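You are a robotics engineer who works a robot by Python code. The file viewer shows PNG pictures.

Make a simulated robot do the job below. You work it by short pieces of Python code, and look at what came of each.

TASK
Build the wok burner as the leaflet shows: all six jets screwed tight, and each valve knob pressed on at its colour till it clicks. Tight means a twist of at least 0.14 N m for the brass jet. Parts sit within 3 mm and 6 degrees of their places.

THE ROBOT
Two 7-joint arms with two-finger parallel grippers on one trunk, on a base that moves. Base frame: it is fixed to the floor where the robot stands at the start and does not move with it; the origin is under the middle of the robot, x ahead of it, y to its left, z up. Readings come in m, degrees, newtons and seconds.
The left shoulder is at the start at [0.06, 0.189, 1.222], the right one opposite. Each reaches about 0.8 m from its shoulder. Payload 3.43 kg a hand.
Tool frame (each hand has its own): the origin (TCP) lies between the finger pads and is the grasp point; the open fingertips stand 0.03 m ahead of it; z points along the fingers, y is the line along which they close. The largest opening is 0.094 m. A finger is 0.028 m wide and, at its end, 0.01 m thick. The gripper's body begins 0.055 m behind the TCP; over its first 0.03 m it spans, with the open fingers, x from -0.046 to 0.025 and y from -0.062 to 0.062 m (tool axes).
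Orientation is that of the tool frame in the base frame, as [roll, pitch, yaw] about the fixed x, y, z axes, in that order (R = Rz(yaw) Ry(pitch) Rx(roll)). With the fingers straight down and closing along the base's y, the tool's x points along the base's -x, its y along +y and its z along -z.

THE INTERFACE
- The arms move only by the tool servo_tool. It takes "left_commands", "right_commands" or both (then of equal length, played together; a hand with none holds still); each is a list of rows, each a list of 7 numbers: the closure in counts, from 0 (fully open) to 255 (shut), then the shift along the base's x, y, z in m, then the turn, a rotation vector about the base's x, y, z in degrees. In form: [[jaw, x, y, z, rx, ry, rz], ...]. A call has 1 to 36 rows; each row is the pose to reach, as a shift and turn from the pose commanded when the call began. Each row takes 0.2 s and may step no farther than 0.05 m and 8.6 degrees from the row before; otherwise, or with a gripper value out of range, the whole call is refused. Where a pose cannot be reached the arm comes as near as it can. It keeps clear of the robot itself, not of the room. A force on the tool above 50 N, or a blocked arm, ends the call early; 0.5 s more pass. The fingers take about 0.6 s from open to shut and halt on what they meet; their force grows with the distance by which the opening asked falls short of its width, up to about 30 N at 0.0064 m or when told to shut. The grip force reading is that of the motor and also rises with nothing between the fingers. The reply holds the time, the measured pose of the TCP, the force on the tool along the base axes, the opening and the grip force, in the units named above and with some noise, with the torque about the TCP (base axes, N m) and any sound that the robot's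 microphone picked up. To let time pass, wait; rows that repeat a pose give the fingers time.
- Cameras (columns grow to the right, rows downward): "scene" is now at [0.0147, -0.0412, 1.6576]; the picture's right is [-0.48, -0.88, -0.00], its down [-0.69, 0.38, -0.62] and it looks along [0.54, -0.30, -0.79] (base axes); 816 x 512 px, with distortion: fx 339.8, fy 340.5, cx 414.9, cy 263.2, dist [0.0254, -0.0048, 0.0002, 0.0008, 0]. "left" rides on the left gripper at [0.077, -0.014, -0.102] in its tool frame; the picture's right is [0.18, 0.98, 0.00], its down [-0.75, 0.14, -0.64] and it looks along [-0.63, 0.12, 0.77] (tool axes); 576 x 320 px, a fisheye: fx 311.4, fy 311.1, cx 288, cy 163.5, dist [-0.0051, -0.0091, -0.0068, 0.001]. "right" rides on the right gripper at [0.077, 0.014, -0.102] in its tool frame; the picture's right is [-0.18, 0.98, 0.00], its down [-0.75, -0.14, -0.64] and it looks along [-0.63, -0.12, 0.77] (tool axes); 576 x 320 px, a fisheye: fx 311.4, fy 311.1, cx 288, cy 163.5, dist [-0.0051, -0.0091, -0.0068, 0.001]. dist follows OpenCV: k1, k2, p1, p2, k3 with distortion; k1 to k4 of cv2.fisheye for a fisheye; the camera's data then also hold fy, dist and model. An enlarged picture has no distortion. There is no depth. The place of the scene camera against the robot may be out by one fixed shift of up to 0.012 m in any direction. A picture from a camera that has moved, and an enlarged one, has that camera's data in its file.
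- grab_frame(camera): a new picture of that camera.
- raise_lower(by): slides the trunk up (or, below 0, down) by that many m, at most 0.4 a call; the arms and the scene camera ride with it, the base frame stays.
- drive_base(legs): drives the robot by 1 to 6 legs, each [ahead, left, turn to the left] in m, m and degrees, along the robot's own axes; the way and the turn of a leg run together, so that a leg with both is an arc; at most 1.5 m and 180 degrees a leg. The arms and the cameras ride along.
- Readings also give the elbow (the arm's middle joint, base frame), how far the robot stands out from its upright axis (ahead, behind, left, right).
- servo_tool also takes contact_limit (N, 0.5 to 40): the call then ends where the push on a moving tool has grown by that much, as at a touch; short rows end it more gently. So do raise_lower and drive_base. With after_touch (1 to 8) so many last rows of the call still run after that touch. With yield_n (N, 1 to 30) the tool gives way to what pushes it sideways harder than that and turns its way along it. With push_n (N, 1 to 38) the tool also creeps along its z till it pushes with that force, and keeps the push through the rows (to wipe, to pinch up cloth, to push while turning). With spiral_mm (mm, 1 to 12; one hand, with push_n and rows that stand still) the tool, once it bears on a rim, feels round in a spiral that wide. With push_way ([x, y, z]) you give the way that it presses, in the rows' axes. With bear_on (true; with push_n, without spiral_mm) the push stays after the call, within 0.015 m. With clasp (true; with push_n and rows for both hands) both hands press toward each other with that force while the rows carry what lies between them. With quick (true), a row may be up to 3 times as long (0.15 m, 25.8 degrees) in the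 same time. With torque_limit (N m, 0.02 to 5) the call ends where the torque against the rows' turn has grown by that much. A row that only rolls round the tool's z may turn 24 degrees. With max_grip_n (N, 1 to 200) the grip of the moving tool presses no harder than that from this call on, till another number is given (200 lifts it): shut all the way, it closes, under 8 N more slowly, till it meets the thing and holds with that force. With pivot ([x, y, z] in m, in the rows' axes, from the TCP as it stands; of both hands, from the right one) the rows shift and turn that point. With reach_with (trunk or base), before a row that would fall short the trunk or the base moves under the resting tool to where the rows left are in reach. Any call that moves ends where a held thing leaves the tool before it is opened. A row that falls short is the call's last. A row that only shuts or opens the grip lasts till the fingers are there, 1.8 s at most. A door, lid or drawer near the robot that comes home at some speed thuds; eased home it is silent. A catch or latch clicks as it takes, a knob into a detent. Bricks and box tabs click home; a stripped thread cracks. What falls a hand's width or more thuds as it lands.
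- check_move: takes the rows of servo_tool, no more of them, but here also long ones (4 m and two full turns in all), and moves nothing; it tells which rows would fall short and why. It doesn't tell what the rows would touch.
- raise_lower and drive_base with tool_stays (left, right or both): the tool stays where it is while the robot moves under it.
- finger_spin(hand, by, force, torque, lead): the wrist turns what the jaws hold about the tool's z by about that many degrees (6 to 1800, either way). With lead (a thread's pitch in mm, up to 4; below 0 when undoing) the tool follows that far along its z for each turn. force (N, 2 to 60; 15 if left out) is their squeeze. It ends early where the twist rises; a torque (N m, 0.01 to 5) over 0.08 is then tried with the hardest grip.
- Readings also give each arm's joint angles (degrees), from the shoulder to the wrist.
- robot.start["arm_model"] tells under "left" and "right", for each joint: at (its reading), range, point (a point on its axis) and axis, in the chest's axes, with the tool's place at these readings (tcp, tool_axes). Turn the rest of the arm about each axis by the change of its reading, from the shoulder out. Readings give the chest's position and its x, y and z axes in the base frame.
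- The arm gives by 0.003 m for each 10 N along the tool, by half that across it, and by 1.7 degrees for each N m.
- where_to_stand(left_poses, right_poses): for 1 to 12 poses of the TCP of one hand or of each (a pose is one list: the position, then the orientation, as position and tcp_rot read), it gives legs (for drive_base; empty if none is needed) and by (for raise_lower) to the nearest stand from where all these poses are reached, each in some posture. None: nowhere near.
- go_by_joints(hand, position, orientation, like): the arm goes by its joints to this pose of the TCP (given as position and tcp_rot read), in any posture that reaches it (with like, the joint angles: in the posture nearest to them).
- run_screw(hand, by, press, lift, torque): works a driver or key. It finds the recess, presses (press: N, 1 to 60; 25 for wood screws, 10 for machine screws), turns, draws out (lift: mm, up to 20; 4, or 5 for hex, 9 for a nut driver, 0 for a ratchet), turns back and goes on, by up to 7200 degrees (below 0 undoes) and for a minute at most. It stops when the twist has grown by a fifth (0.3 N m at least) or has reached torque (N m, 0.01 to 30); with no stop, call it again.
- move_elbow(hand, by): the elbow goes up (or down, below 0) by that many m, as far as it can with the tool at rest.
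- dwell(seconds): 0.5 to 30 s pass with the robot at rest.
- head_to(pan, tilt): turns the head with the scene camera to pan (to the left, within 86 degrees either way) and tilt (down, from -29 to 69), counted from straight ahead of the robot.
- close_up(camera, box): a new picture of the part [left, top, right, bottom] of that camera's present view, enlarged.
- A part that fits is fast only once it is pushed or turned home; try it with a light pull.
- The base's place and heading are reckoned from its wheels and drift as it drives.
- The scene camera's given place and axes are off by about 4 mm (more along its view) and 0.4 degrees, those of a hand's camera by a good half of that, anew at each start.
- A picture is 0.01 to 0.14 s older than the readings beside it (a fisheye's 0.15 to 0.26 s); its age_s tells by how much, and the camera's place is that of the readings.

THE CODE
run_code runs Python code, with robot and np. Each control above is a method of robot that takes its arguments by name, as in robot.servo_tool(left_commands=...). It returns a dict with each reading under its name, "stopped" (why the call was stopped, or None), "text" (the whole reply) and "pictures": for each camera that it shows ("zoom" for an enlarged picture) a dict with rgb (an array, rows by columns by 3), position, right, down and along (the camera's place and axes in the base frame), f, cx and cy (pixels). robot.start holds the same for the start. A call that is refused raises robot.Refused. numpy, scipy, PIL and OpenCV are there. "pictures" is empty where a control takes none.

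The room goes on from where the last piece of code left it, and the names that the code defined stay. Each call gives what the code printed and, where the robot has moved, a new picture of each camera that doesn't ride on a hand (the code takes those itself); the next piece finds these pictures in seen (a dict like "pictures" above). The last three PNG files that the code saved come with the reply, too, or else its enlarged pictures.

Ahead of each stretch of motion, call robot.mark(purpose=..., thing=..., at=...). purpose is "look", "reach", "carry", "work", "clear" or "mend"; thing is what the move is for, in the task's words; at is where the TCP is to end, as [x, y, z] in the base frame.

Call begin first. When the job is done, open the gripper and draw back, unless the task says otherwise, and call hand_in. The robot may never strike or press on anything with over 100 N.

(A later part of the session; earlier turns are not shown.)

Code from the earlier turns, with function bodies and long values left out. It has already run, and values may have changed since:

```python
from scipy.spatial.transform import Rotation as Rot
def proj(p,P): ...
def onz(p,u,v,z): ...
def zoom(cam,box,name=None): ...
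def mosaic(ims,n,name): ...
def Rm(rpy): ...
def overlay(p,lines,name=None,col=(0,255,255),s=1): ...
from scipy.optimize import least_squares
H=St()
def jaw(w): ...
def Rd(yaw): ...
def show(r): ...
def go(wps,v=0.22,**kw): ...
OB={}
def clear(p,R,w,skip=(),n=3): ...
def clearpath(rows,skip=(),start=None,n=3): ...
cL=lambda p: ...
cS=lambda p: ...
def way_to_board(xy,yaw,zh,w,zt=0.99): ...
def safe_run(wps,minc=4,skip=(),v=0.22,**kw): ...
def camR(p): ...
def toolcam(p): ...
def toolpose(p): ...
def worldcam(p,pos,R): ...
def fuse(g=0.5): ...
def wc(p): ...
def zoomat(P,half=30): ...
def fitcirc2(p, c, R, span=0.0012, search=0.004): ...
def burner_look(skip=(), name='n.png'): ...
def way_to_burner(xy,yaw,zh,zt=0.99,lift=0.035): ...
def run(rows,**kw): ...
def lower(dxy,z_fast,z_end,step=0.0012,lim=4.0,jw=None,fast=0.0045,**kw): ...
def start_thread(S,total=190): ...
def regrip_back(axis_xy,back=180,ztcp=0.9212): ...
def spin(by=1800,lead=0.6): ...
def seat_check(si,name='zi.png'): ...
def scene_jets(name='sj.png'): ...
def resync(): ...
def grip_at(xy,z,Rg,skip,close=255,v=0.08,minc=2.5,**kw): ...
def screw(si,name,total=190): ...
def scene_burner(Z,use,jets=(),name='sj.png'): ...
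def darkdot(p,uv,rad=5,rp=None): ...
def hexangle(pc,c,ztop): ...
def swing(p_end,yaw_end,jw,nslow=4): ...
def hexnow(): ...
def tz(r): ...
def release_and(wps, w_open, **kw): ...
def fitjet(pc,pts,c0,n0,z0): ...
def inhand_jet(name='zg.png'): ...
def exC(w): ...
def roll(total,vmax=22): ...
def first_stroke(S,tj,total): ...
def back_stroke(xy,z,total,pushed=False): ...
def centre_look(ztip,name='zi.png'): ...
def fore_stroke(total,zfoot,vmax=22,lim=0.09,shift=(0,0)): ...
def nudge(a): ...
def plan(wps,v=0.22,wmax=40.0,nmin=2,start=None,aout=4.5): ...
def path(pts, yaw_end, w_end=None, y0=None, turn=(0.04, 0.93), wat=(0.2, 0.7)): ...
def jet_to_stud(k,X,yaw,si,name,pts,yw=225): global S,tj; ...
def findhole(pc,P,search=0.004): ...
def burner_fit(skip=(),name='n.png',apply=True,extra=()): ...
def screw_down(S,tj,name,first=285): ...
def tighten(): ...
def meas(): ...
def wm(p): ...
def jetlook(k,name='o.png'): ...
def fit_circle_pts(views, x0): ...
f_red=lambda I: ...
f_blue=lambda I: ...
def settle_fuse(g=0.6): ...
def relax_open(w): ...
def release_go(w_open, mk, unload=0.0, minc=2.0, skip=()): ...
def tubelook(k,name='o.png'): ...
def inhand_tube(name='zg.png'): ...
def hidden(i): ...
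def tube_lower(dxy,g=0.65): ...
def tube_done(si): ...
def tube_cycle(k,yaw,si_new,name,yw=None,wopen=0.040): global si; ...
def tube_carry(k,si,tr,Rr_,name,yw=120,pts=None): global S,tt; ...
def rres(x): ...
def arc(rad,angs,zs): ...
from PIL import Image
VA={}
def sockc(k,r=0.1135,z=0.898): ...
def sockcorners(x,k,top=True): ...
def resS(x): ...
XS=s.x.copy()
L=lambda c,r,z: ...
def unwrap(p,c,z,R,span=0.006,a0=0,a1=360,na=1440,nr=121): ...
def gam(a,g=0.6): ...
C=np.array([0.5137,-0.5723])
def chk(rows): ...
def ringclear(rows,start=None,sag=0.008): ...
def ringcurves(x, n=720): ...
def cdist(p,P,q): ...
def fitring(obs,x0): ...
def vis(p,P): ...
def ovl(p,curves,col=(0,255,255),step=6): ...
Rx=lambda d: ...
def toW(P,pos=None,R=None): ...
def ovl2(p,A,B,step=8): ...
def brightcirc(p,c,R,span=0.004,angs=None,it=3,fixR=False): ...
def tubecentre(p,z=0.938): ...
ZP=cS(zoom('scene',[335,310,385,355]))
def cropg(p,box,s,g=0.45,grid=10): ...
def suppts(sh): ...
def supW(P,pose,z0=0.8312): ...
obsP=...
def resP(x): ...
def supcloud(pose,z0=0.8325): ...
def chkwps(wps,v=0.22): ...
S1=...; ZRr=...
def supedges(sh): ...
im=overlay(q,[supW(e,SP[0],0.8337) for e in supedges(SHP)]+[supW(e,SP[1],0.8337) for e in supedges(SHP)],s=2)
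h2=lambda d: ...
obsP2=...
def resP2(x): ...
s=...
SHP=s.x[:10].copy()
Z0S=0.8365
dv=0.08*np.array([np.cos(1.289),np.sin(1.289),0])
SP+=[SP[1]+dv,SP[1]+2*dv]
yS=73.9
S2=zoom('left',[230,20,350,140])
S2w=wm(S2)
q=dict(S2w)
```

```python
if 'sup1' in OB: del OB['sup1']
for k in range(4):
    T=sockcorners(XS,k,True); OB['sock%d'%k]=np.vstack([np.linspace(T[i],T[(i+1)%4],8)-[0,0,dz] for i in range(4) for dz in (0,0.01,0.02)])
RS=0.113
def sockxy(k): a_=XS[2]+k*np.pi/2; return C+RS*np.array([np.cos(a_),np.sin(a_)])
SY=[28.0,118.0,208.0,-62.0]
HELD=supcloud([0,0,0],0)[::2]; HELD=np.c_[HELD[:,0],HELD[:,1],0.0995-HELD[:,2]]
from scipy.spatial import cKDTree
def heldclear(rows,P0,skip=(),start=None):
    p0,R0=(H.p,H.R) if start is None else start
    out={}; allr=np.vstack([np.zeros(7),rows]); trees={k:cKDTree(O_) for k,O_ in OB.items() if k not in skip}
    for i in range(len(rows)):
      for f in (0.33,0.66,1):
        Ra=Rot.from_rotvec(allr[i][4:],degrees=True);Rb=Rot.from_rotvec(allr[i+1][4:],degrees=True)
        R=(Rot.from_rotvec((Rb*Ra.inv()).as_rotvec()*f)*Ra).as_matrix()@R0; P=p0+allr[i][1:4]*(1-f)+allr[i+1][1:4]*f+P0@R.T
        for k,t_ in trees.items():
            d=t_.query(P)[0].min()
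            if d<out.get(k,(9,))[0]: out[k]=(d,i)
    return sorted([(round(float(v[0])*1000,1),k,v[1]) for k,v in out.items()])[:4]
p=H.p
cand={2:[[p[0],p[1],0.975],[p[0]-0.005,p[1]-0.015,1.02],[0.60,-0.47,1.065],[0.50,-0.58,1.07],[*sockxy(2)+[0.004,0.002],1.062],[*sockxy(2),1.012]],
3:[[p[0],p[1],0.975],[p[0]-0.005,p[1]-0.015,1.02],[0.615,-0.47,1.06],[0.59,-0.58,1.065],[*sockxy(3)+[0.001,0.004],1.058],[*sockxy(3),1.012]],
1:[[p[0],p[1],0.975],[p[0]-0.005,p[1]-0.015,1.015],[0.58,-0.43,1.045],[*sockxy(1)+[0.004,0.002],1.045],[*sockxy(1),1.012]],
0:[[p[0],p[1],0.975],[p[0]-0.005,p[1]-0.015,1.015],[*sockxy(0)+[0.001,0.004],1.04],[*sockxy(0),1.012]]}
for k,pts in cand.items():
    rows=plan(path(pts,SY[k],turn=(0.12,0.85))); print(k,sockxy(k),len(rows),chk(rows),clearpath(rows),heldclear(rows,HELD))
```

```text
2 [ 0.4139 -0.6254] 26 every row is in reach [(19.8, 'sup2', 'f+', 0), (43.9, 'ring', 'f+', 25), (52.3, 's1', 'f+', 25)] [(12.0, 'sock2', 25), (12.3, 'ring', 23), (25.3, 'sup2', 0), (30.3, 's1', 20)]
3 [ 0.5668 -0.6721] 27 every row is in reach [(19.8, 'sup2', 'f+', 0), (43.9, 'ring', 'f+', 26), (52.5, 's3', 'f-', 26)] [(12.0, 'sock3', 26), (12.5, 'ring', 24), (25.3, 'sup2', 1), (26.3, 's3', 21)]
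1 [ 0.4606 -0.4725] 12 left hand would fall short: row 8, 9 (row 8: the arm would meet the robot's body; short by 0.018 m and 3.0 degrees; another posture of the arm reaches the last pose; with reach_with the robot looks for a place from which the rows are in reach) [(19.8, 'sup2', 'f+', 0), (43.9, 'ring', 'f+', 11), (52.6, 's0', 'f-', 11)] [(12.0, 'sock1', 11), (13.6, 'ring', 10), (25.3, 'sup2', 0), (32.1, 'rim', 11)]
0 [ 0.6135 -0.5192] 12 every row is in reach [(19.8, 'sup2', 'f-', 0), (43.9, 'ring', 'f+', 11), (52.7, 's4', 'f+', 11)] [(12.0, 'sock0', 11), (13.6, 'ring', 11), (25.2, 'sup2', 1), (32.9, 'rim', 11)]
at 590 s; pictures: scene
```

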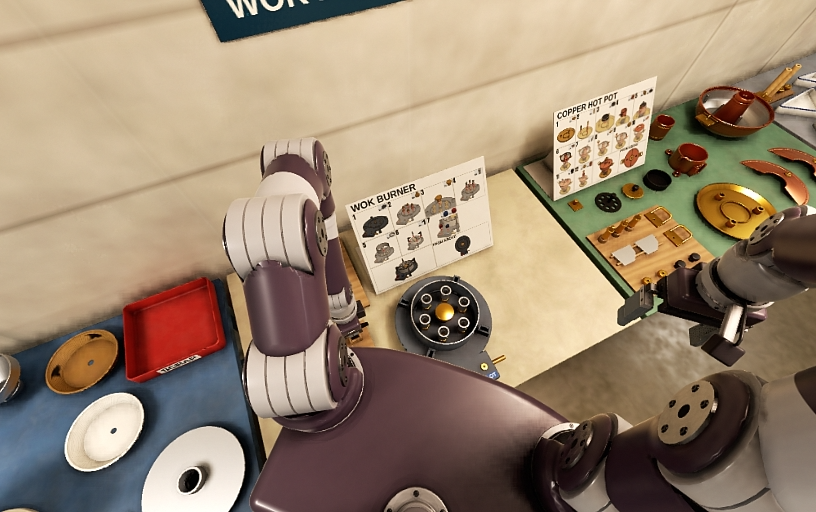

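```python
k=2
pts=cand[2][:-1]+[[*sockxy(2),1.024]]
robot.mark(purpose='carry',thing='first support',at=[*map(float,sockxy(k)),0.981])
rows=plan(path(pts,SY[k],turn=(0.12,0.85))); print(np.round(rows[:6],4))
r=run(rows)
r=go([(H.p+[0,0,-0.007],H.R,H.j),(H.p+[0,0,-0.014],H.R,H.j)],v=0.04)
meas()
def sockedges(k,x=None):
    x=XS.copy() if x is None else x.copy(); T=sockcorners(x,k,True); x[3]+=0.004; x[4]-=0.004; x[5]-=0.004; I=sockcorners(x,k,True)
    return [np.vstack([T,T[:1]]),np.vstack([I,I[:1]])]
def heldedges(dz=0.0995,dx=0,dy=0):
    return [toW(np.c_[e[:,0]+dx,e[:,1]+dy,dz-e[:,2]]) for e in supedges(SHP)]
def look_sock(k):
    u,v=proj(wm(H.pic),np.r_[sockxy(k),0.902])[0]; h=32
    a_=wm(zoom('left',[int(u-h),max(0,int(v-h)),int(u+h),int(v+h)]))
    ps=cS(robot.grab_frame(camera='scene')['pictures']['scene']); u,v=proj(ps,np.r_[sockxy(k),0.91])[0]
    b_=cS(zoom('scene',[int(u-16),int(v-10),int(u+16),int(v+10)])); b_['position']=b_['position']-np.r_[XS[8:10],0]
    pr=robot.grab_frame(camera='right')['pictures']['right']; u,v=proj(pr,np.r_[sockxy(k),0.91])[0]
    c_=zoom('right',[int(u-16),max(0,int(v-16)),int(u+16),max(2,int(v+16))])
    return a_,b_,c_
def G(p,g=0.55): q=dict(p); q['rgb']=gam(p['rgb'],g); return q
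A_,B_,C_=look_sock(k)
mosaic([overlay(G(p),sockedges(k)+heldedges()) for p in (A_,B_,C_)]+[Image.fromarray(gam(A_['rgb'],0.55))],2,'m.png')
```

```text
[[255.       0.       0.       0.0108   0.      -0.       0.    ]
 [255.       0.       0.       0.0346   0.      -0.       0.    ]
 [255.      -0.0017  -0.0051   0.0651   0.      -0.       4.1047]
 [255.      -0.0054  -0.0162   0.0854   0.      -0.      11.9666]
 [255.      -0.0094  -0.028    0.0965   0.      -0.      18.4049]
 [255.      -0.0141  -0.0417   0.1061   0.      -0.      24.8432]]
t 595.7 stopped: None | pos [0.4136, -0.6259, 1.0241] rot [-179.9, 0.1, -152.0] F [0.0, -1.0, -1.5] T [0.02, -0.01, 0.03] w 0.0112 gf 29.7
   > left joints allow a turn about the tool's z of: [300.0, -40.0]
t 596.6 stopped: None | pos [0.4127, -0.6253, 1.0089] rot [-179.9, 0.1, -152.0] F [0.6, 0.2, -2.0] T [-0.02, 0.01, -0.03] w 0.0112 gf 30.2
   > left joints allow a turn about the tool's z of: [300.0, -40.0]
commanded [ 0.4139 -0.6254  1.01  ] measured [ 0.4119 -0.6251  1.0099]
at 597 s; pictures: scene, m.png
```

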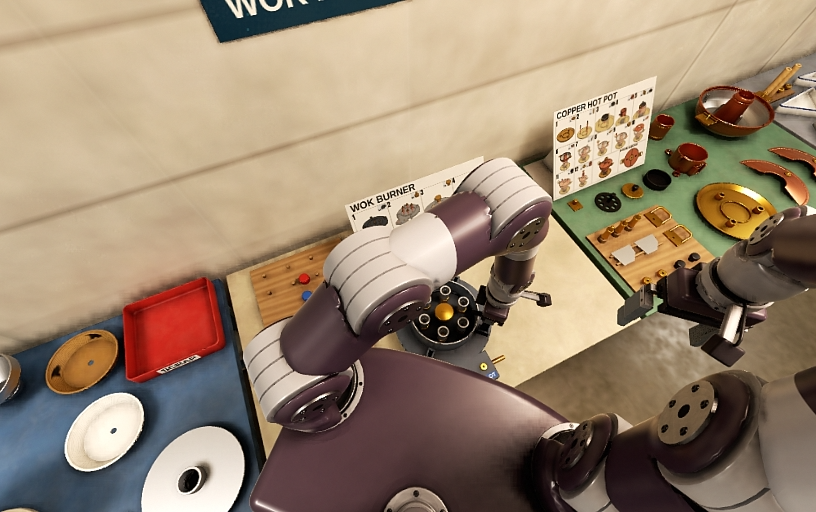

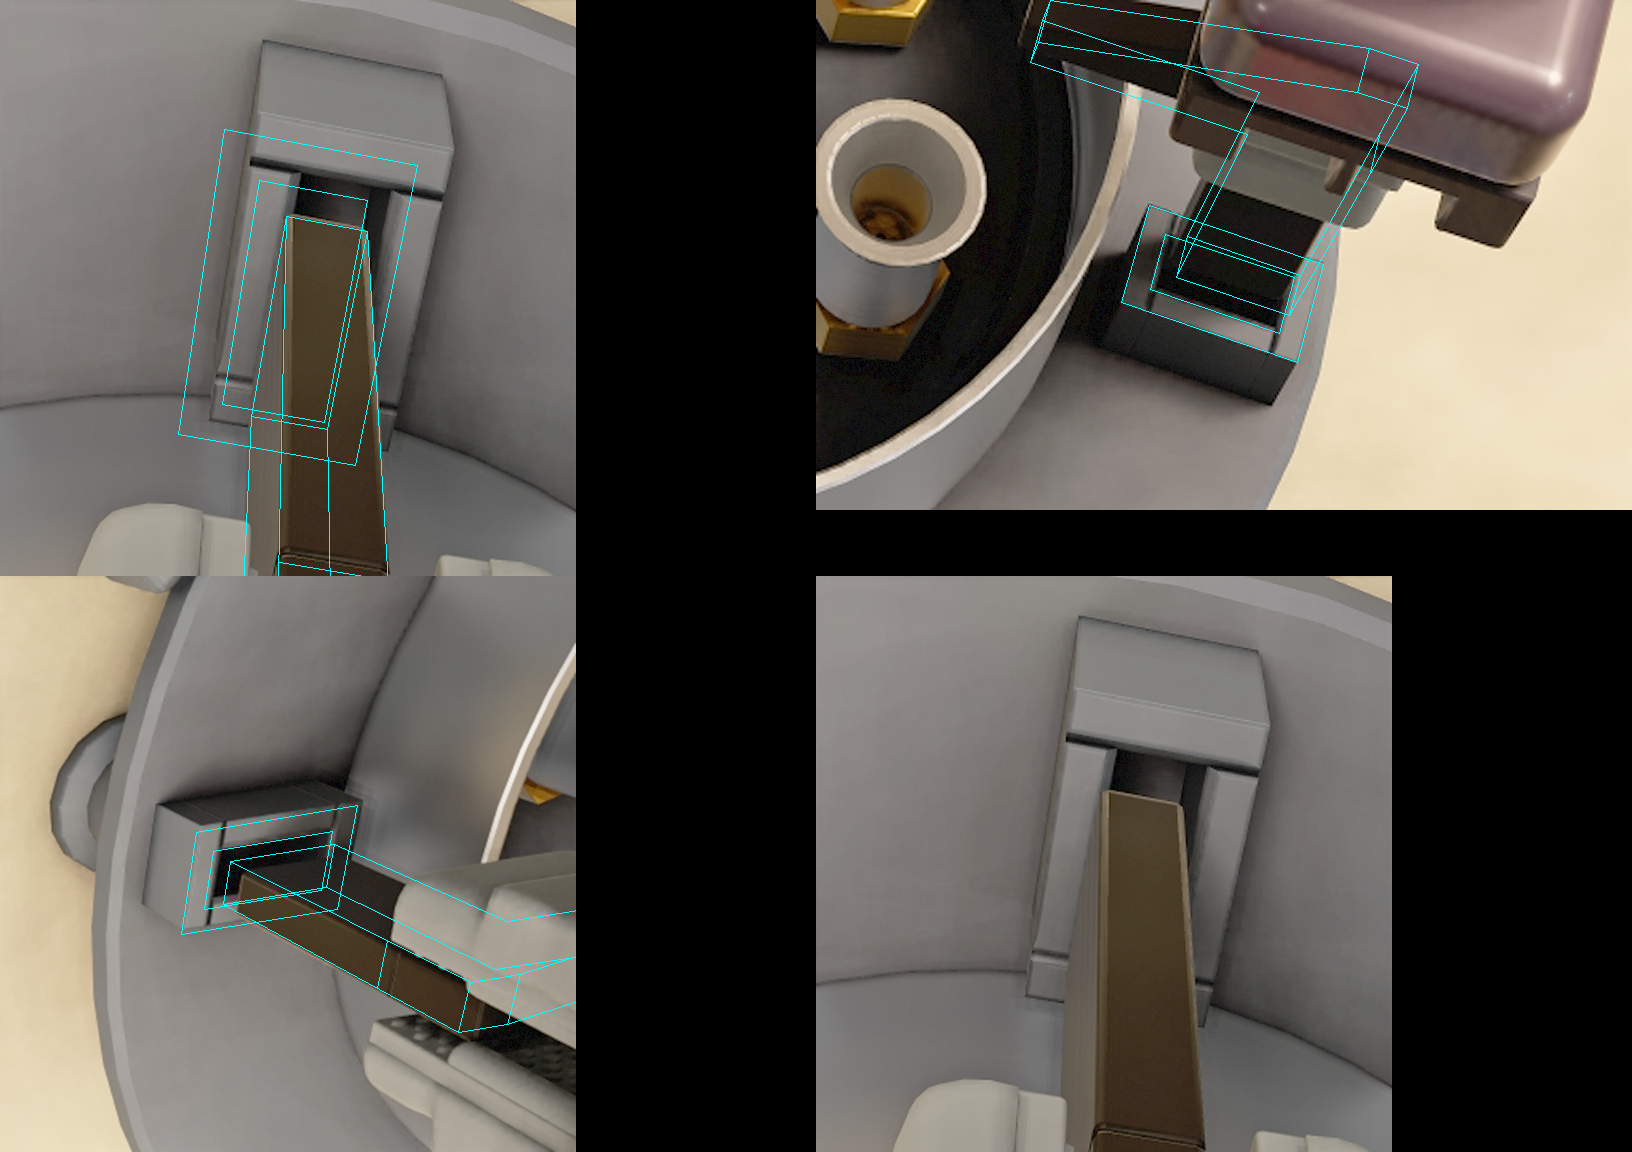

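```python
def sockoff(p,k,pts,foot=None,dz=0.0995):
    # p: world camera at the measured pose; pts: top corners of the socket
    T=sockcorners(XS,k,True)
    def res(x):
        a_=np.radians(x[3]); Rz=np.array([[np.cos(a_),-np.sin(a_),0],[np.sin(a_),np.cos(a_),0],[0,0,1]]); m=T.mean(0)
        uv=proj(p,(T-m)@Rz.T+m+x[:3]); out=[]
        for q in pts: d=uv-np.array(q); out+=list(d[np.argmin(np.linalg.norm(d,axis=1))])
        return np.r_[out,x[2]/0.0005]
    s=least_squares(res,np.zeros(4),x_scale=[.001]*3+[1]); S=T.mean(0)+s.x[:3]
    F=toW(np.array([[0,0,dz]]))[0]
    if foot is not None:
        zf=F[2]; q=np.mean([onz(p,*uv,zf) for uv in foot],0); F=q-H.mR[:,0]*0.0098
    e=S-F; print('socket',np.round(S,4),'turn',round(s.x[3],2),'res',np.round(np.abs(s.fun).max(),1),'foot',np.round(F,4),'socket-foot mm',np.round(e*1000,1),'tool',np.round(H.mR.T@e*1000,1))
    return e
e=sockoff(A_,2,[(258,112),(454,148),(209,419),(388,450)],[(286,215),(368,231)])
print(H.p-H.mp)
```

```text
socket [ 0.4106 -0.6239  0.902 ] turn 0.06 res 1.1 foot [ 0.412  -0.6251  0.9104] socket-foot mm [-1.3  1.2 -8.4] tool [0.6 1.7 8.4]
[ 0.0021 -0.0003  0.0001]
at 597 s; pictures: none, as the robot has not moved
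```

```python
def lower2(dxy,z1,z2,z_end,lim=4.0,fast=0.004,slow=0.0015,jw=None):
    # shift while going to z1, slow through the mouth to z2, faster on, slow at the end
    z0=H.p[2]; jw=H.j if jw is None else jw; zs=[(z0+z1)/2,z1]; rows=[[jw,dxy[0]*0.7,dxy[1]*0.7,zs[0]-z0,0,0,0],[jw,dxy[0],dxy[1],z1-z0,0,0,0]]
    def seg(za,zb,st):
        m=max(1,int(np.ceil((za-zb)/st-1e-6)))
        for i in range(m): rows.append([jw,dxy[0],dxy[1],za+(zb-za)*(i+1)/m-z0,0,0,0])
    seg(z1,z2,slow); seg(z2,z_end+0.009,fast); seg(z_end+0.009,z_end,slow)
    return run(rows,contact_limit=lim)
r=lower2(e[:2]*0.85,1.0045,0.9985,0.975); meas()
A_,B_,C_=look_sock(k)
mosaic([Image.fromarray(gam(p['rgb'],0.6)) for p in (A_,B_,C_)],2,'m.png')
```

```text
t 599.9 stopped: stopped in row 14 (left hand): the force on the tool changed by as much as was asked; the commanded pose now lies on the row's line, as far along as the tool got | pos [0.4125, -0.6235, 0.9803] rot [-179.9, 0.1, -152.0] F [0.9, -0.9, 0.3] T [-0.01, 0.03, 0.0] w 0.0112 gf 29.7
   > left joints allow a turn about the tool's z of: [300.0, -40.0]
   > stopped in row 14 (left hand): the force on the tool changed by as much as was asked; the commanded pose now lies on the row's line, as far along as the tool got
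commanded [ 0.4128 -0.6243  0.9803] measured [ 0.4123 -0.6231  0.9801]
at 600 s; pictures: scene, m.png
```

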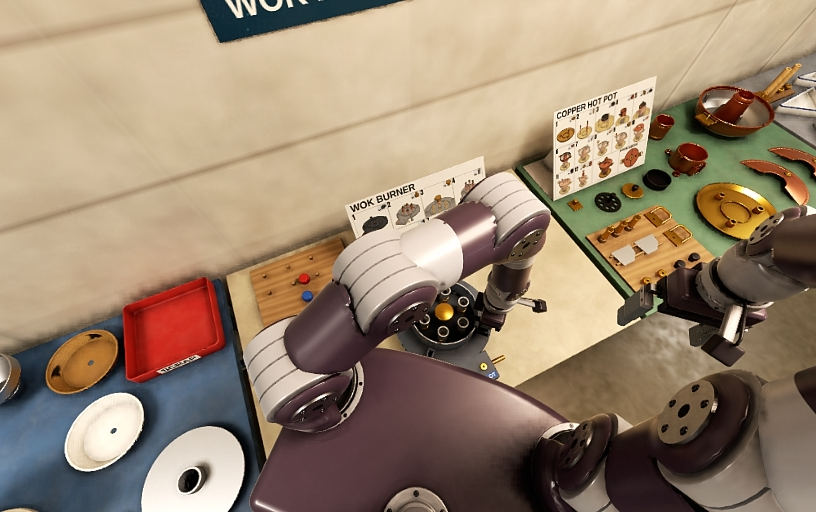

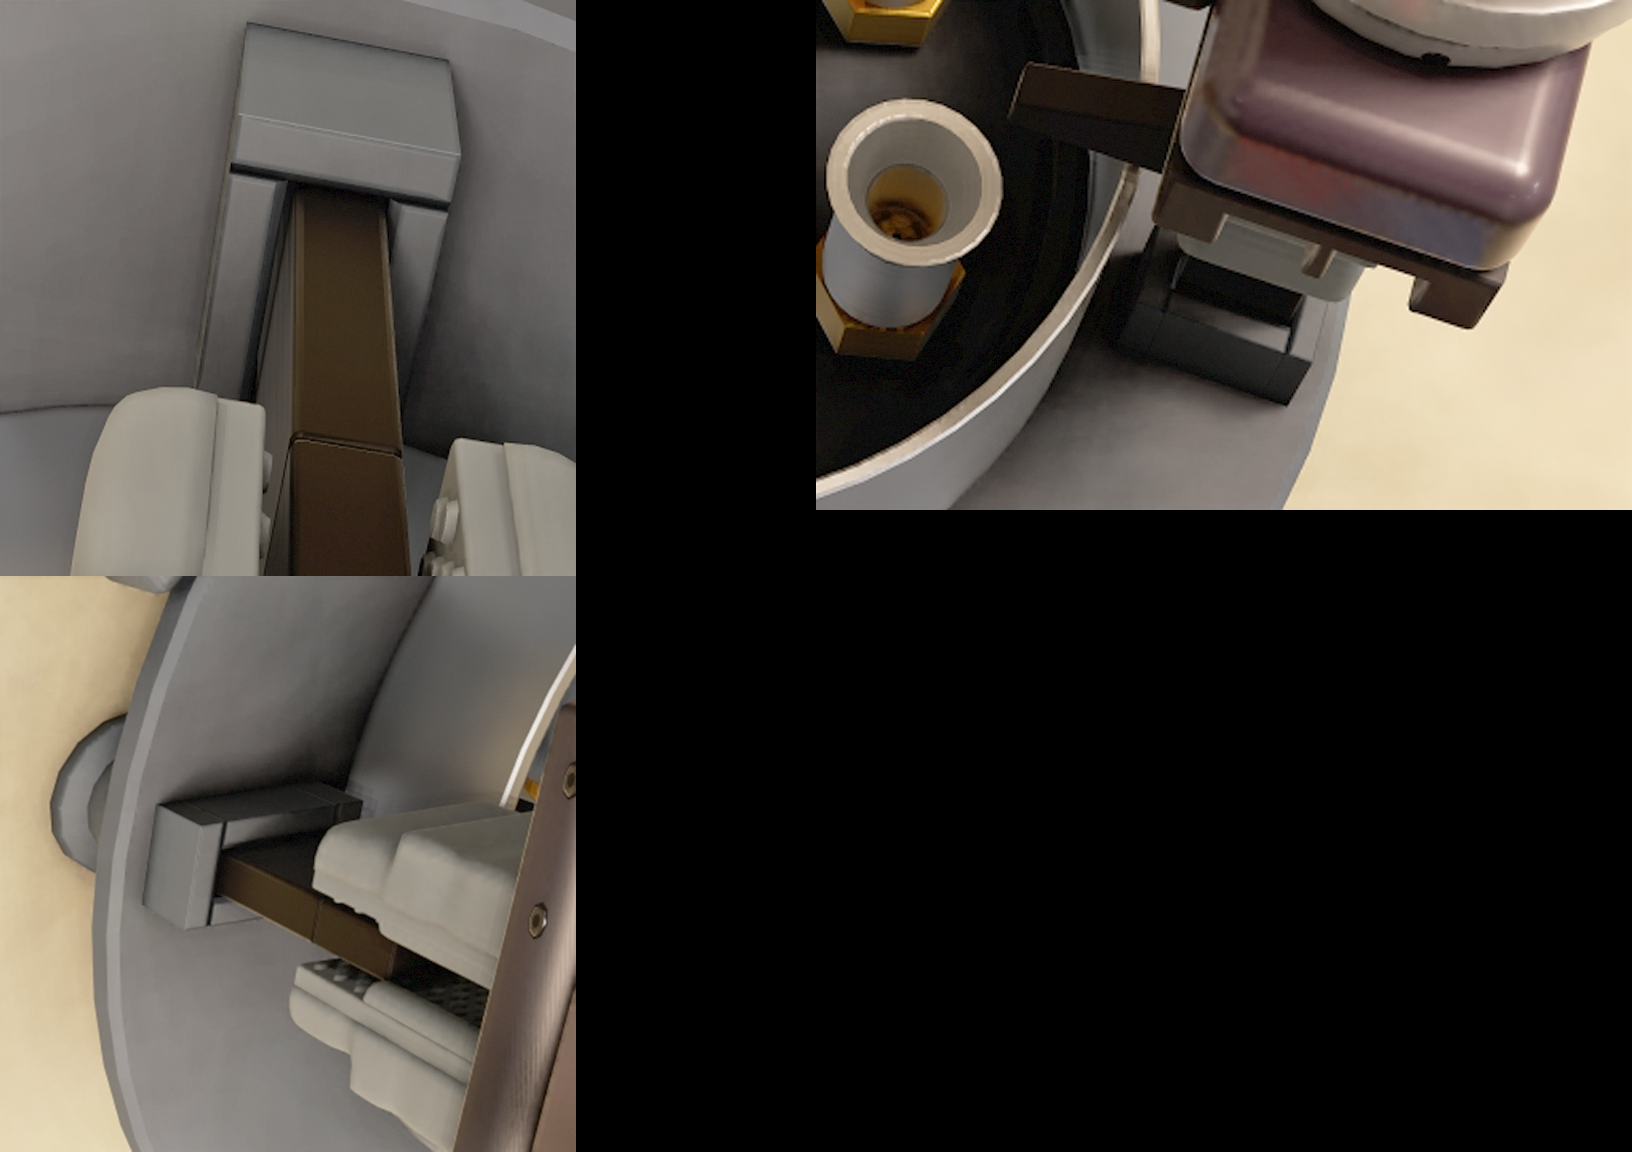

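```python
print(proj(wm(H.pic),[[0.367,-0.497,0.885],[0.35,-0.564,0.885]]))
u,v=proj(wm(H.pic),[0.35,-0.564,0.885])[0]
ST1=wm(zoom('left',[int(u-40),max(0,int(v-40)),min(576,int(u+40)),max(4,int(v+40))]))
OB['set2']=supcloud([*sockxy(2),np.radians(208)],0.881)
p=H.p.copy()
mk=lambda:path([[p[0],p[1],1.015],[p[0]+0.02,p[1]+0.012,1.04],[0.53,-0.54,1.045],[0.63,-0.41,1.03],[*SP[1][:2]-[0.004,0.015],1.005],[*SP[1][:2],0.976]],yS,0.024,turn=(0.12,0.9))
j0=H.j; H.j=jaw(0.024); rows=plan(mk()); H.j=j0; t=chk(rows); print(t)
if t.startswith('every'):
    robot.mark(purpose='reach',thing='second support',at=[*map(float,SP[1][:2]),0.936])
    r=release_go(0.024,mk,minc=3)
    meas(); S1=wm(zoom('left',[230,20,350,140]))
    ps=cS(robot.grab_frame(camera='scene')['pictures']['scene']); u,v=proj(ps,np.r_[sockxy(2),0.94])[0]
    ZS=cS(zoom('scene',[int(u-32),int(v-20),int(u+32),int(v+20)])); ZS['position']=ZS['position']-np.r_[XS[8:10],0]
    mosaic([overlay(G(S1,0.5),[supW(e,SP[j],Z0S) for e in supedges(SHP) for j in (1,2)]),overlay(G(ZS),[supW(e,[*sockxy(2),np.radians(208)],0.881) for e in supedges(SHP)]),Image.fromarray(ST1['rgb'])],2,'m.png')
```

```text
[[443.6995 123.1678]
 [410.6223  54.8924]]
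every row is in reach
27 [(7.0, 'set2', 'f-', 0), (14.7, 'sup2', 'f+', 26), (17.9, 'ring', 'f-', 0), (32.6, 's1', 'f+', 0)]
t 606.5 stopped: None | pos [0.6658, -0.2834, 0.977] rot [-179.9, 0.3, 73.7] F [-0.1, -0.4, 0.2] T [0.02, 0.05, 0.02] w 0.0241 gf 0.0
   > left joints allow a turn about the tool's z of: [100.0, -280.0]
commanded [ 0.665  -0.2837  0.976 ] measured [ 0.6665 -0.283   0.9766]
at 606 s; pictures: scene, m.png
```

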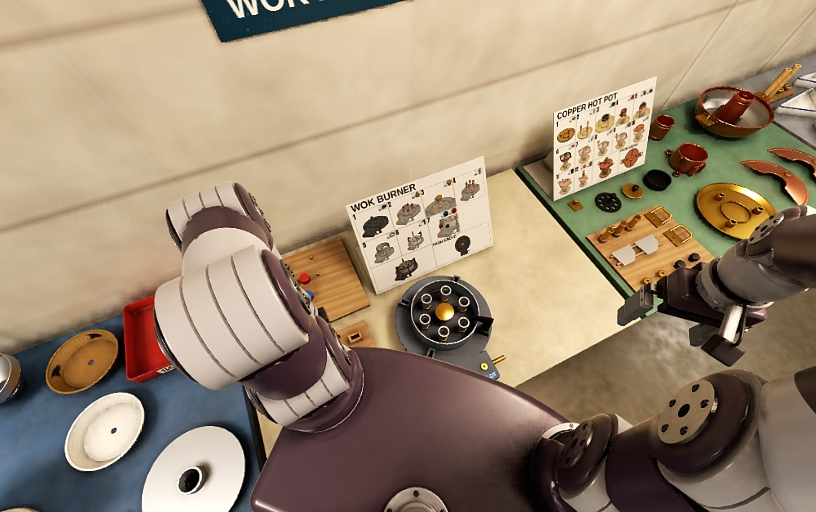

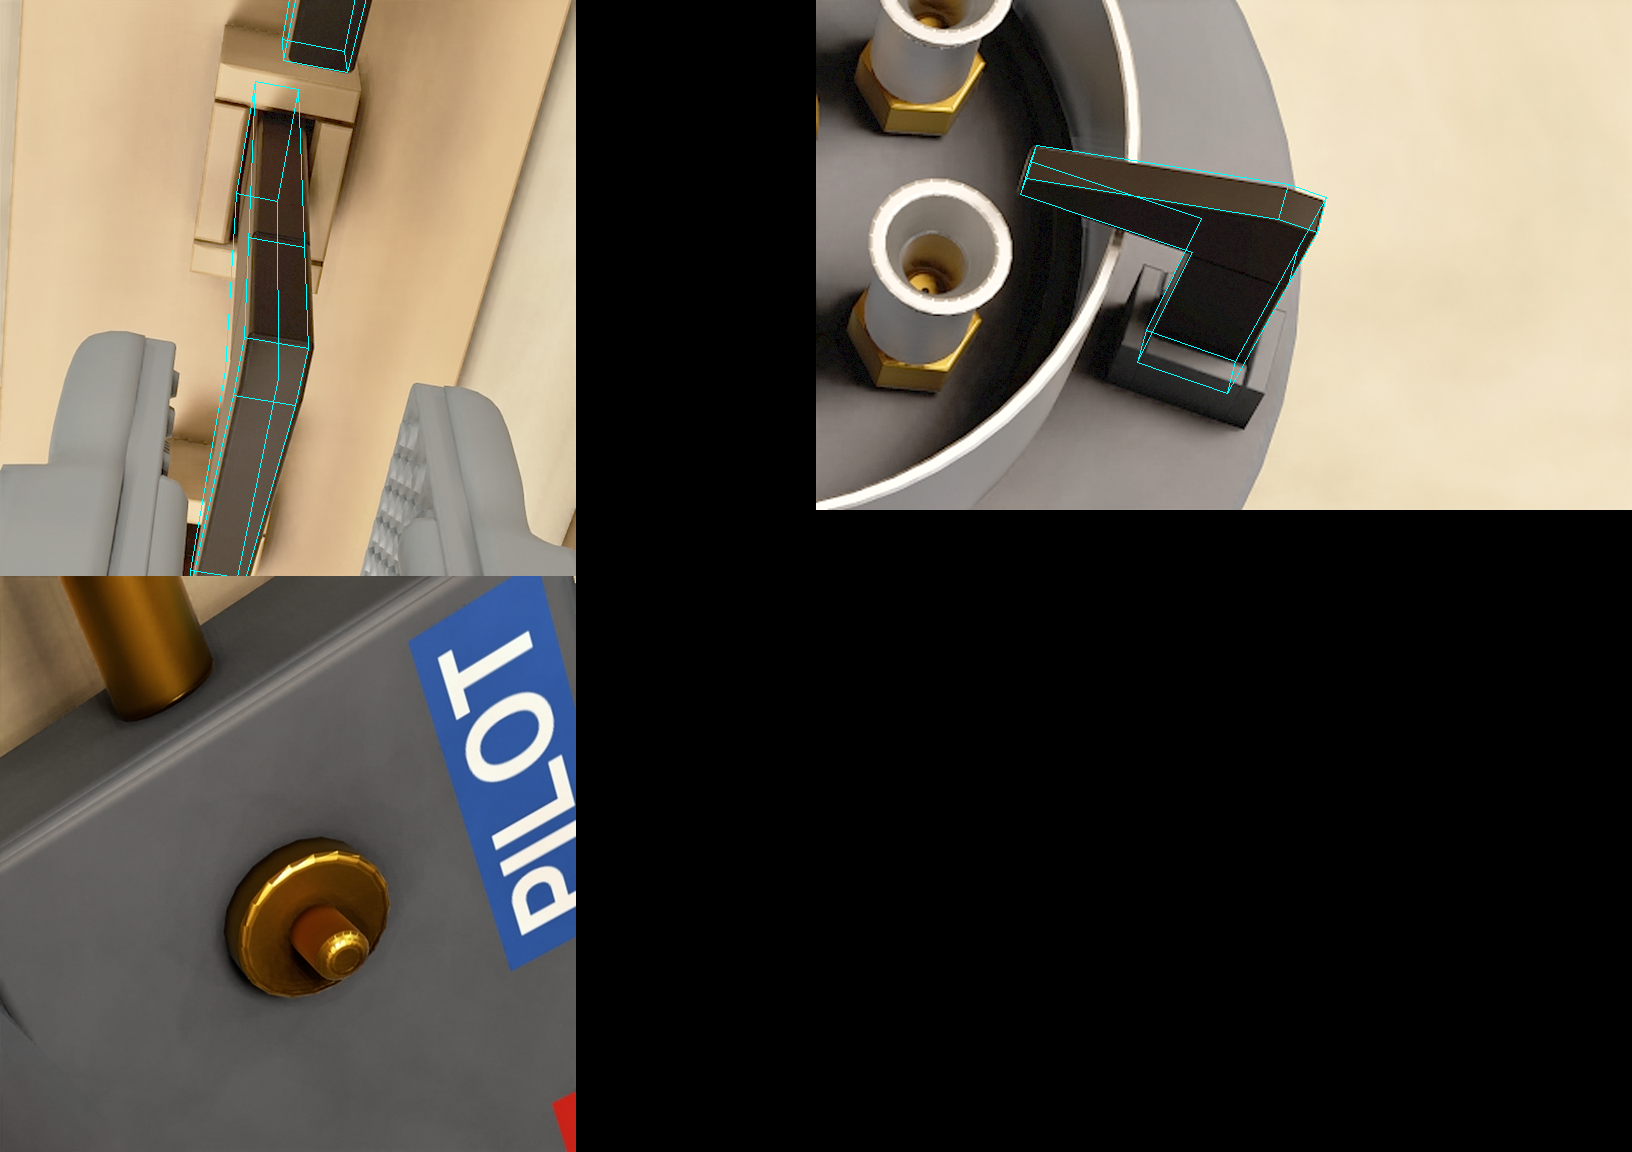

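```python
r=grip_at(SP[1][:2]+[0.0003,0.0],0.936,Rd(yS),skip=('sup2',))
del OB['sup2']
p=H.p; k=3
pts=[[p[0],p[1],0.975],[p[0]-0.005,p[1]-0.018,1.015],[0.635,-0.43,1.055],[0.595,-0.58,1.063],[*sockxy(3)+[0.001,0.004],1.058],[*sockxy(3),1.024]]
rows=plan(path(pts,SY[k],turn=(0.12,0.87))); t=chk(rows); cp=clearpath(rows); hc=heldclear(rows,HELD); print(len(rows),t,cp,hc); print(np.round(rows[:4],4))
if t.startswith('every') and cp[0][0]>8 and hc[0][0]>8 and 0.0105<r['left_grip_width']<0.012:
    robot.mark(purpose='carry',thing='second support',at=[*map(float,sockxy(k)),0.981])
    r=run(rows)
    r=go([(H.p+[0,0,-0.007],H.R,H.j),(H.p+[0,0,-0.014],H.R,H.j)],v=0.04); meas()
    A_,B_,C_=look_sock(k)
    mosaic([overlay(G(p),sockedges(k)+heldedges()) for p in (A_,B_,C_)]+[Image.fromarray(gam(A_['rgb'],0.55))],2,'m.png')
```

```text
[(22.0, 'sup3', 'f-', 2), (100.8, 'sup4', 'f-', 2), (155.1, 'blue', 'f+', 3)]
t 606.9 stopped: None | pos [0.6658, -0.2834, 0.977] rot [-179.9, 0.3, 73.7] F [0.0, 0.0, 0.0] T [-0.03, -0.03, -0.03] w 0.0241 gf 0.0
   > left hand out of reach, approached as far as the arm can: row 1 (row 1: joint 3 at its end (1 is at the shoulder); short by 0.007 m and 0.0 degrees)
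   > left joints allow a turn about the tool's z of: [0.0, 0.0]
25 left hand would fall short: row 13 (row 13: joint 4 at its end (1 is at the shoulder); short by 0.007 m and 3.0 degrees; another posture of the arm reaches the last pose; with reach_with the robot looks for a place from which the rows are in reach) [(20.4, 'sup3', 'f+', 0), (55.7, 'ring', 'f+', 24), (62.9, 's3', 'f-', 24)] [(13.0, 'ring', 23), (23.2, 'sock3', 24), (25.2, 's3', 20), (25.9, 'sup3', 0)]
[[255.       0.       0.       0.0109   0.       0.       0.    ]
 [255.       0.       0.       0.036    0.       0.       0.    ]
 [255.      -0.0036  -0.0125   0.0728  -0.       0.      -5.8063]
 [255.      -0.0076  -0.0291   0.0864  -0.       0.     -12.9764]]
at 607 s; pictures: scene
```

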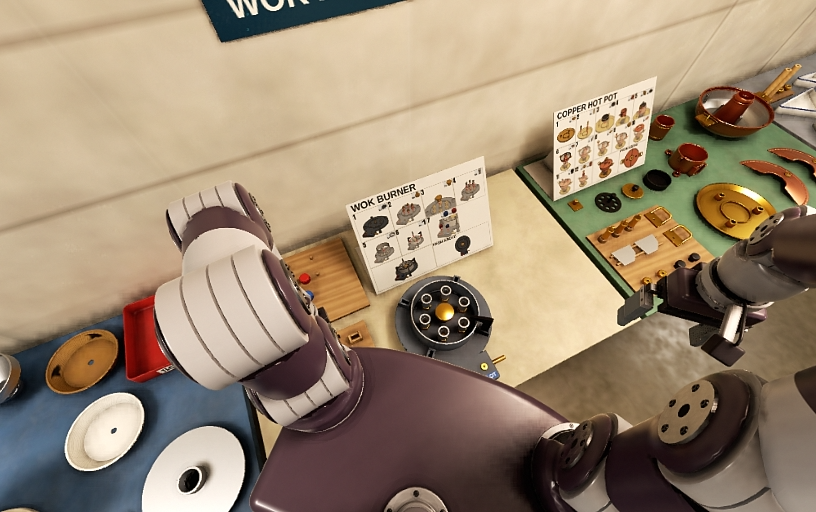

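```python
print(H.last['text'])
H.p=np.array([0.6655,-0.2835,0.9765]); H.R=Rd(yS); H.j=jaw(0.024); OB['sup2']=supcloud(SP[1],0.836)
am=robot.start['arm_model']['left']; print(am if not isinstance(am,dict) else {k:(v if k!='joints' else [j['range'] for j in v]) for k,v in am.items()})
for dz in (-0.005,-0.02,-0.04):
    print(dz,chk([[H.j,0,0,dz,0,0,0]]))
```

```text
time_s: 606.9
left_position: [0.6658, -0.2834, 0.977]
left_tcp_rot: [-179.9, 0.3, 73.7]
left_ft_force: [0.0, 0.0, 0.0]
left_wrist_torque: [-0.03, -0.03, -0.03]
left_grip_width: 0.0241
left_gripper_force: 0.0
left_joint angles: [49.3, 2.2, 96.3, 81.9, -72.1, -0.3, -23.4]
left_elbow: [0.6348, -0.2765, 1.4531]
left hand out of reach, approached as far as the arm can: row 1 (row 1: joint 3 at its end (1 is at the shoulder); short by 0.007 m and 0.0 degrees)
right_position: [0.1924, -0.6898, 1.2841]
right_tcp_rot: [-179.8, -0.1, 120.0]
right_ft_force: [-0.6, 0.6, -0.7]
right_wrist_torque: [0.01, -0.03, -0.03]
right_grip_width: 0.094
right_gripper_force: 0.0
right_joint angles: [21.0, 8.5, -10.5, 140.1, 0.0, 41.9, -21.0]
right_elbow: [0.1611, -0.4852, 1.6685]
left joints allow a turn about the tool's z of: [0.0, 0.0]
trunk travel left (down, up): [-0.924, 0.066]
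robot x, y, heading: [0.287, -0.2899, -60.1]
stands out: [0.354, 0.256, 0.402, 0.343]
chest position: [0.2854, -0.2881, 1.3508]
chest axes: [[0.4988, -0.8667, -0.0005], [0.8667, 0.4988, -0.0003], [0.0005, -0.0003, 1.0]]
head pan, tilt: [18.0, 60.0]
{'at': [-32.5, 13.03, -1.5, 113.46, 0.0, 55.01, 32.5], 'range': [[-129.0, 129.0], [-18.0, 155.0], [-26.0, 95.0], [2.0, 147.0], [-164.0, 164.0], [-115.0, 55.0], [-172.0, 172.0]], 'point': [[0.0592, 0.1896, -0.0997], [0.0591, 0.1896, 0.0003], [0.0892, 0.1705, 0.155], [0.1445, 0.1353, 0.3037], [0.2211, 0.0865, 0.2826], [0.3482, 0.0055, 0.1772], [0.3483, 0.0054, 0.1072]], 'axis': [[-0.0008, 0.0007, 1.0], [0.5373, 0.8434, -0.0002], [0.5373, 0.8434, -0.0002], [0.5373, 0.8434, -0.0002], [-0.6914, 0.4405, 0.5727], [0.5373, 0.8434, -0.0001], [-0.0008, 0.0006, 1.0]], 'slides': [False, False, False, False, False, False, False], 'tcp': [0.3484, 0.0053, -0.0278], 'tool_axes': [[-1.0, 0.0, -0.0008], [0.0, 1.0, -0.0006], [0.0008, -0.0006, -1.0]]}
-0.005 left hand would fall short: row 1 (row 1: joint 3 at its end (1 is at the shoulder); short by 0.005 m and 0.0 degrees; another posture of the arm reaches the last pose; with reach_with the robot looks for a place from which the rows are in reach)
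-0.02 left hand would fall short: row 1 (row 1: joint 3 at its end (1 is at the shoulder); short by 0.019 m and 0.0 degrees; another posture of the arm reaches the last pose; with reach_with the robot looks for a place from which the rows are in reach)
-0.04 left hand would fall short: row 1 (row 1: joint 3 at its end (1 is at the shoulder); short by 0.039 m and 0.0 degrees; another posture of the arm reaches the last pose; with reach_with the robot looks for a place from which the rows are in reach)
at 607 s; pictures: scene
```

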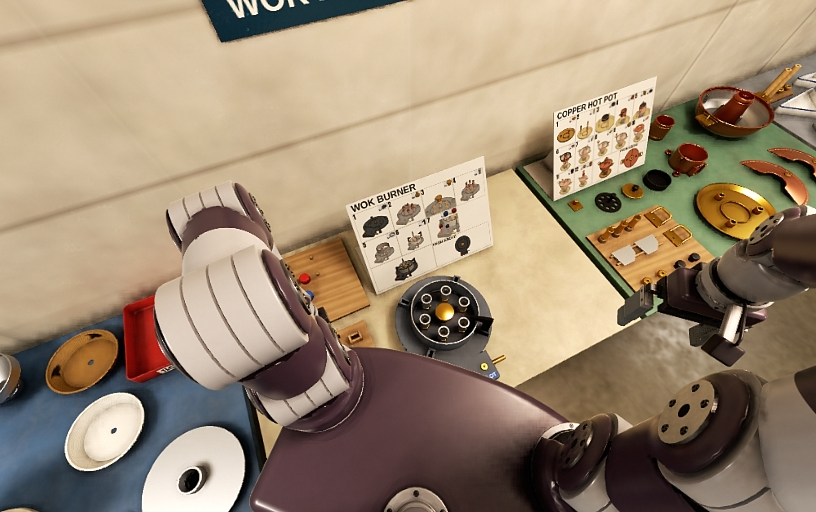

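```python
AT=np.array(am['at']); PT=np.array(am['point']); AX=np.array(am['axis']); RG=np.array(am['range'])
def fk(q,last=None,full=False):
    last=H.last if last is None else last
    R=np.eye(3); t=np.zeros(3); pts=[]
    for i in range(7):
        pts.append(R@PT[i]+t)
        Ri=Rot.from_rotvec(AX[i]/np.linalg.norm(AX[i])*(q[i]-AT[i]),degrees=True).as_matrix()
        t=t+R@(PT[i]-Ri@PT[i]); R=R@Ri
    Rc=np.array(last['chest axes']).T; pc=np.array(last['chest position'])
    p=pc+Rc@(R@np.array(am['tcp'])+t); Rt=Rc@R@np.array(am['tool_axes']).T
    return (p,Rt,pc+np.array(pts)@Rc.T) if full else (p,Rt)
print([k for k in H.last.keys()])
q0=np.array(H.last['left_joint angles']); p,Rt,pts=fk(q0,full=True); print(p,Rot.from_matrix(Rt).as_euler('xyz',degrees=True)); print(pts)
def ik(p,R,q0,w=0.00002,fix=None):
    def res(q):
        pp,RR_=fk(q); return np.r_[pp-p,Rot.from_matrix(RR_@R.T).as_rotvec()*0.2,(q-q0)*w*0.01,[] if fix is None else [(q[i]-v)*0.01 for i,v in fix.items()]]
    s=least_squares(res,np.clip(q0,RG[:,0]+0.1,RG[:,1]-0.1),bounds=(RG[:,0],RG[:,1])); return s.x,np.abs(s.fun[:6]).max()
for z in (1.05,1.0,0.976,0.936):
    for j2 in (-10,0,10,20,30,40):
        q,e_=ik(np.array([0.6655,-0.2835,z]),Rd(yS),np.array([49,j2,70,100,0,0,-95.]),fix={1:j2,4:0}); 
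        if e_<0.001: print(z,np.round(q,1))
```

```text
['stopped', 'text', 'time_s', 'left_position', 'left_tcp_rot', 'left_ft_force', 'left_wrist_torque', 'left_grip_width', 'left_gripper_force', 'left_joint angles', 'left_elbow', 'left hand out of reach, approached as far as the arm can', 'right_position', 'right_tcp_rot', 'right_ft_force', 'right_wrist_torque', 'right_grip_width', 'right_gripper_force', 'right_joint angles', 'right_elbow', "left joints allow a turn about the tool's z of", 'trunk travel left (down, up)', 'robot x, y, heading', 'stands out', 'chest position', 'chest axes', 'head pan, tilt', 'pictures']
[ 0.6651 -0.2815  0.9761] [-179.6875    0.3689   73.7184]
[[ 0.4792 -0.2448  1.251 ]
 [ 0.4793 -0.2448  1.351 ]
 [ 0.4854 -0.2458  1.5096]
 [ 0.6346 -0.2742  1.4518]
 [ 0.668  -0.2807  1.365 ]
 [ 0.6666 -0.2805  1.1811]
 [ 0.6661 -0.2809  1.1111]]
1.05 [ 48.4 -10.   82.5 102.9  -0.    4.5 -94.4]
1.05 [ 48.4  -0.   71.9 109.4   0.   -1.3 -94.4]
1.05 [ 48.4  10.   60.5 116.5   0.   -7.  -94.4]
1.05 [ 48.4  20.   48.3 124.1   0.  -12.5 -94.4]
1.05 [ 48.4  30.   35.2 132.2   0.  -17.4 -94.4]
1.05 [ 48.4  40.   21.  140.6   0.  -21.7 -94.4]
1.0 [ 48.4  -0.   89.7  91.    0.   -0.7 -94.4]
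1.0 [ 48.4  10.   78.2  98.5   0.   -6.7 -94.4]
1.0 [ 48.4  20.   66.  106.5   0.  -12.6 -94.4]
1.0 [ 48.4  30.   53.2 114.9   0.  -18.1 -94.4]
1.0 [ 48.4  40.   39.5 123.6   0.  -23.1 -94.4]
0.976 [ 48.4  10.   87.   88.3   0.   -5.4 -94.5]
0.976 [ 48.4  20.   74.5  96.9   0.  -11.4 -94.5]
0.976 [ 48.4  30.   61.5 105.7   0.  -17.2 -94.5]
0.976 [ 48.4  40.   47.8 114.8   0.  -22.6 -94.5]
0.936 [ 48.4  20.   89.8  77.8   0.   -7.7 -94.5]
0.936 [ 48.4  30.   75.8  88.3   0.  -14.2 -94.5]
0.936 [ 48.4  40.   61.5  98.6   0.  -20.1 -94.5]
at 607 s; pictures: none, as the robot has not moved
```

```python
tp=np.array([0.6653,-0.2837,0.976])
q1,e_=ik(tp,Rd(yS),np.array([49,14,82,92,0,-8,-95.]),fix={1:14,4:0}); print(q1,e_)
for f in np.linspace(0,1,9):
    p,R=fk(q0+(q1-q0)*f); print(round(f,2),np.round(p,4),np.round(Rot.from_matrix(R).as_euler('xyz',degrees=True),1),clear(p,R,0.024,n=1))
robot.mark(purpose='mend',thing='arm posture for the second support',at=list(map(float,tp)))
try:
    r=robot.go_by_joints(hand='left',position=list(map(float,tp)),orientation=[180,0,yS],like=[round(float(x),1) for x in q1]); H.last=r; show(r); print(r['left_joint angles'],r['chest position'])
    H.p=tp.copy(); H.R=Rd(yS); meas()
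    print(chk([[H.j,0,0,-0.02,0,0,0],[H.j,0,0,-0.04,0,0,0]]))
    S1=wm(zoom('left',[230,20,350,140]))
    overlay(G(S1,0.5),[supW(e,SP[j],Z0S) for e in supedges(SHP) for j in (1,2)],'m.png')
except robot.Refused as ex: print('refused',ex)
```

```text
[ 48.3633  14.      82.0797  91.7418   0.0008  -7.8557 -94.3802] 0.00016604158131297531
0.0 [ 0.6651 -0.2815  0.9761] [-179.7    0.4   73.7] [(np.float64(14.3), 'sup2', 'f+')]
0.12 [ 0.6629 -0.2845  0.9763] [-179.3    1.2   73.8] [(np.float64(13.4), 'sup2', 'f+')]
0.25 [ 0.6616 -0.287   0.9764] [-179.2    1.9   73.8] [(np.float64(13.1), 'sup2', 'f+')]
0.38 [ 0.6612 -0.289   0.9765] [-179.2    2.3   73.9] [(np.float64(13.2), 'sup2', 'f+')]
0.5 [ 0.6614 -0.2901  0.9765] [-179.4    2.5   73.9] [(np.float64(13.4), 'sup2', 'f+')]
0.62 [ 0.6622 -0.2902  0.9764] [-179.6    2.4   73.9] [(np.float64(13.9), 'sup2', 'f+')]
0.75 [ 0.6633 -0.2892  0.9763] [-179.8    1.9   74. ] [(np.float64(14.5), 'sup2', 'f+')]
0.88 [ 0.6644 -0.2871  0.9762] [-180.     1.1   73.9] [(np.float64(14.5), 'sup2', 'f-')]
1.0 [ 0.6653 -0.2837  0.976 ] [180.    0.   73.9] [(np.float64(14.6), 'sup2', 'f-')]
t 608.9 stopped: None | pos [0.6653, -0.2832, 0.9768] rot [179.9, -0.1, 73.9] F [-0.1, -0.1, 0.8] T [-0.05, 0.0, 0.01] w 0.0241 gf 0.0
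[48.9, 14.3, 82.5, 91.2, 0.5, -8.2, -95.5] [0.2859, -0.2888, 1.3538]
commanded [ 0.6653 -0.2837  0.976 ] measured [ 0.6654 -0.283   0.9765]
every row is in reach
at 609 s; pictures: scene, m.png
```

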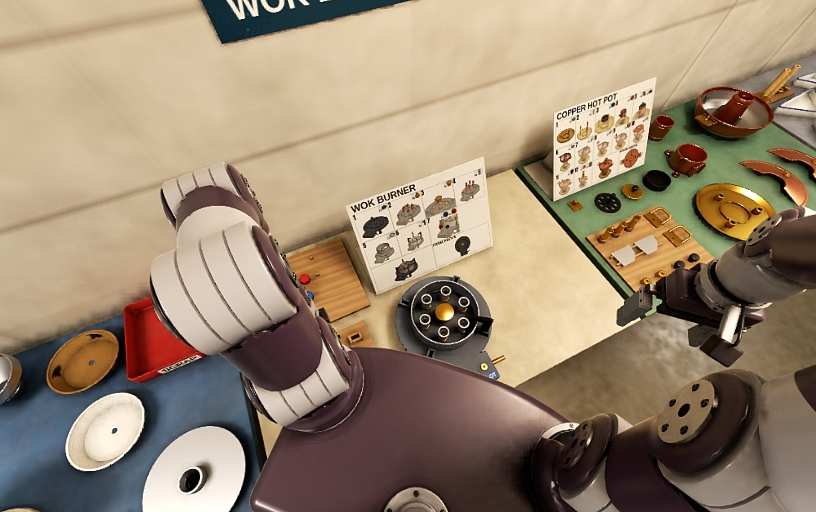

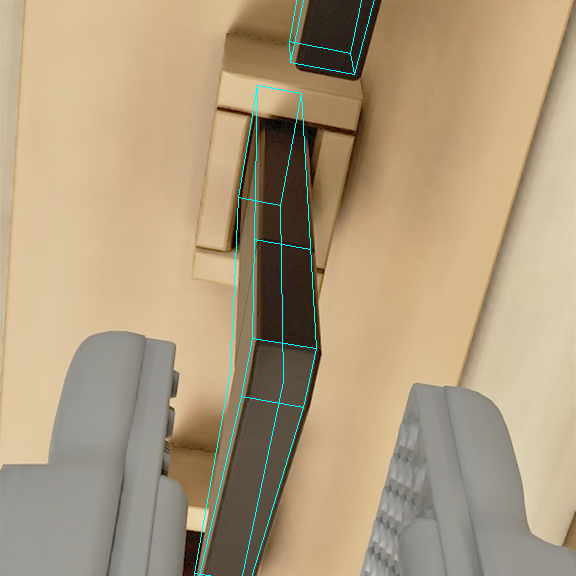

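```python
_run0=run
def run(rows,**kw):
    j0=H.j; r=_run0(rows,**kw)
    if 'out of reach' in r['text']:
        H.p=np.array(r['left_position']); H.R=Rm(r['left_tcp_rot']); H.j=j0 if r['left_gripper_force']>10 else jaw(r['left_grip_width']); raise RuntimeError('fell short')
    return r
robot.mark(purpose='reach',thing='second support',at=[*map(float,SP[1][:2]),0.936])
r=grip_at(SP[1][:2]+[0.0005,0.0],0.936,Rd(yS),skip=('sup2',)); print(r['left_joint angles'])
del OB['sup2']
def carry_sup(k,pts,name,turn=(0.12,0.87)):
    rows=plan(path(pts,SY[k],turn=turn)); ext=[rows[-1]+[0,0,0,-d,0,0,0] for d in (0.014,0.03,0.048)]
    t=chk(np.vstack([rows,ext])); cp=clearpath(rows); hc=heldclear(rows,HELD); print(len(rows),t,cp,hc)
    if t.startswith('every') and cp[0][0]>8 and hc[0][0]>8 and 0.0105<H.last['left_grip_width']<0.012:
        robot.mark(purpose='carry',thing=name,at=[*map(float,sockxy(k)),0.981])
        r=run(rows)
        r=go([(H.p+[0,0,-0.007],H.R,H.j),(H.p+[0,0,-0.014],H.R,H.j)],v=0.04); meas(); print(r['left_joint angles'])
        V=look_sock(k)
        mosaic([overlay(G(p),sockedges(k)+heldedges()) for p in V]+[Image.fromarray(gam(V[0]['rgb'],0.55))],2,'m.png'); return V
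p=H.p; k=3
V=carry_sup(3,[[p[0],p[1],0.975],[p[0]-0.003,p[1]-0.018,1.015],[0.635,-0.43,1.055],[0.595,-0.58,1.063],[*sockxy(3)+[0.001,0.004],1.058],[*sockxy(3),1.024]],'second support')
```

```text
[(21.9, 'sup3', 'f-', 2), (100.7, 'sup4', 'f-', 2), (154.9, 'blue', 'f+', 3)]
t 610.5 stopped: None | pos [0.6651, -0.2835, 0.9351] rot [179.9, -0.1, 73.9] F [-0.9, 0.1, 0.7] T [-0.04, 0.01, -0.04] w 0.0074 gf 29.6
   > left joints allow a turn about the tool's z of: [80.0, -270.0]
[48.7, 24.7, 84.3, 81.7, 0.3, -10.8, -95.0]
25 every row is in reach [(20.4, 'sup3', 'f+', 0), (55.7, 'ring', 'f+', 24), (62.9, 's3', 'f-', 24)] [(13.0, 'ring', 23), (23.2, 'sock3', 24), (25.2, 's3', 20), (25.9, 'sup3', 0)]
at 611 s; pictures: scene
```

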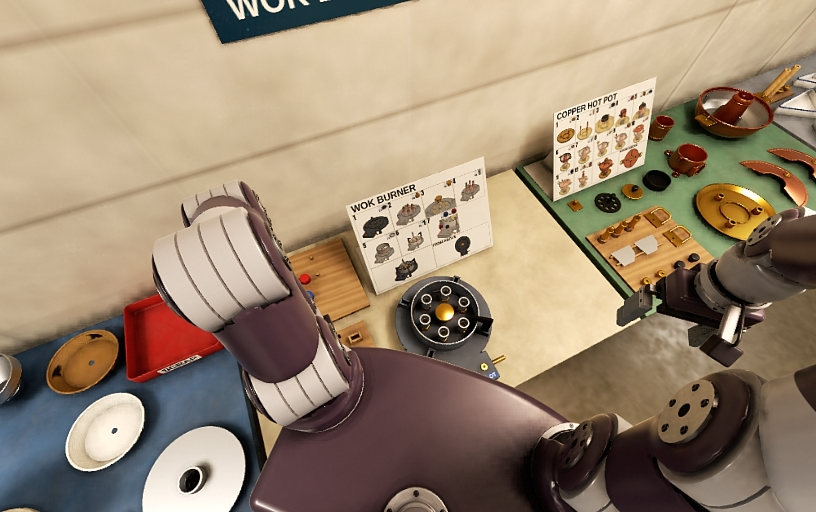

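```python
meas(); S2=wm(zoom('left',[230,20,350,140]))
overlay(G(S2,0.5),heldedges(),'m.png',s=2)
```

```text
commanded [ 0.6655 -0.2837  0.936 ] measured [ 0.6662 -0.2834  0.9351]
at 611 s; pictures: m.png
```

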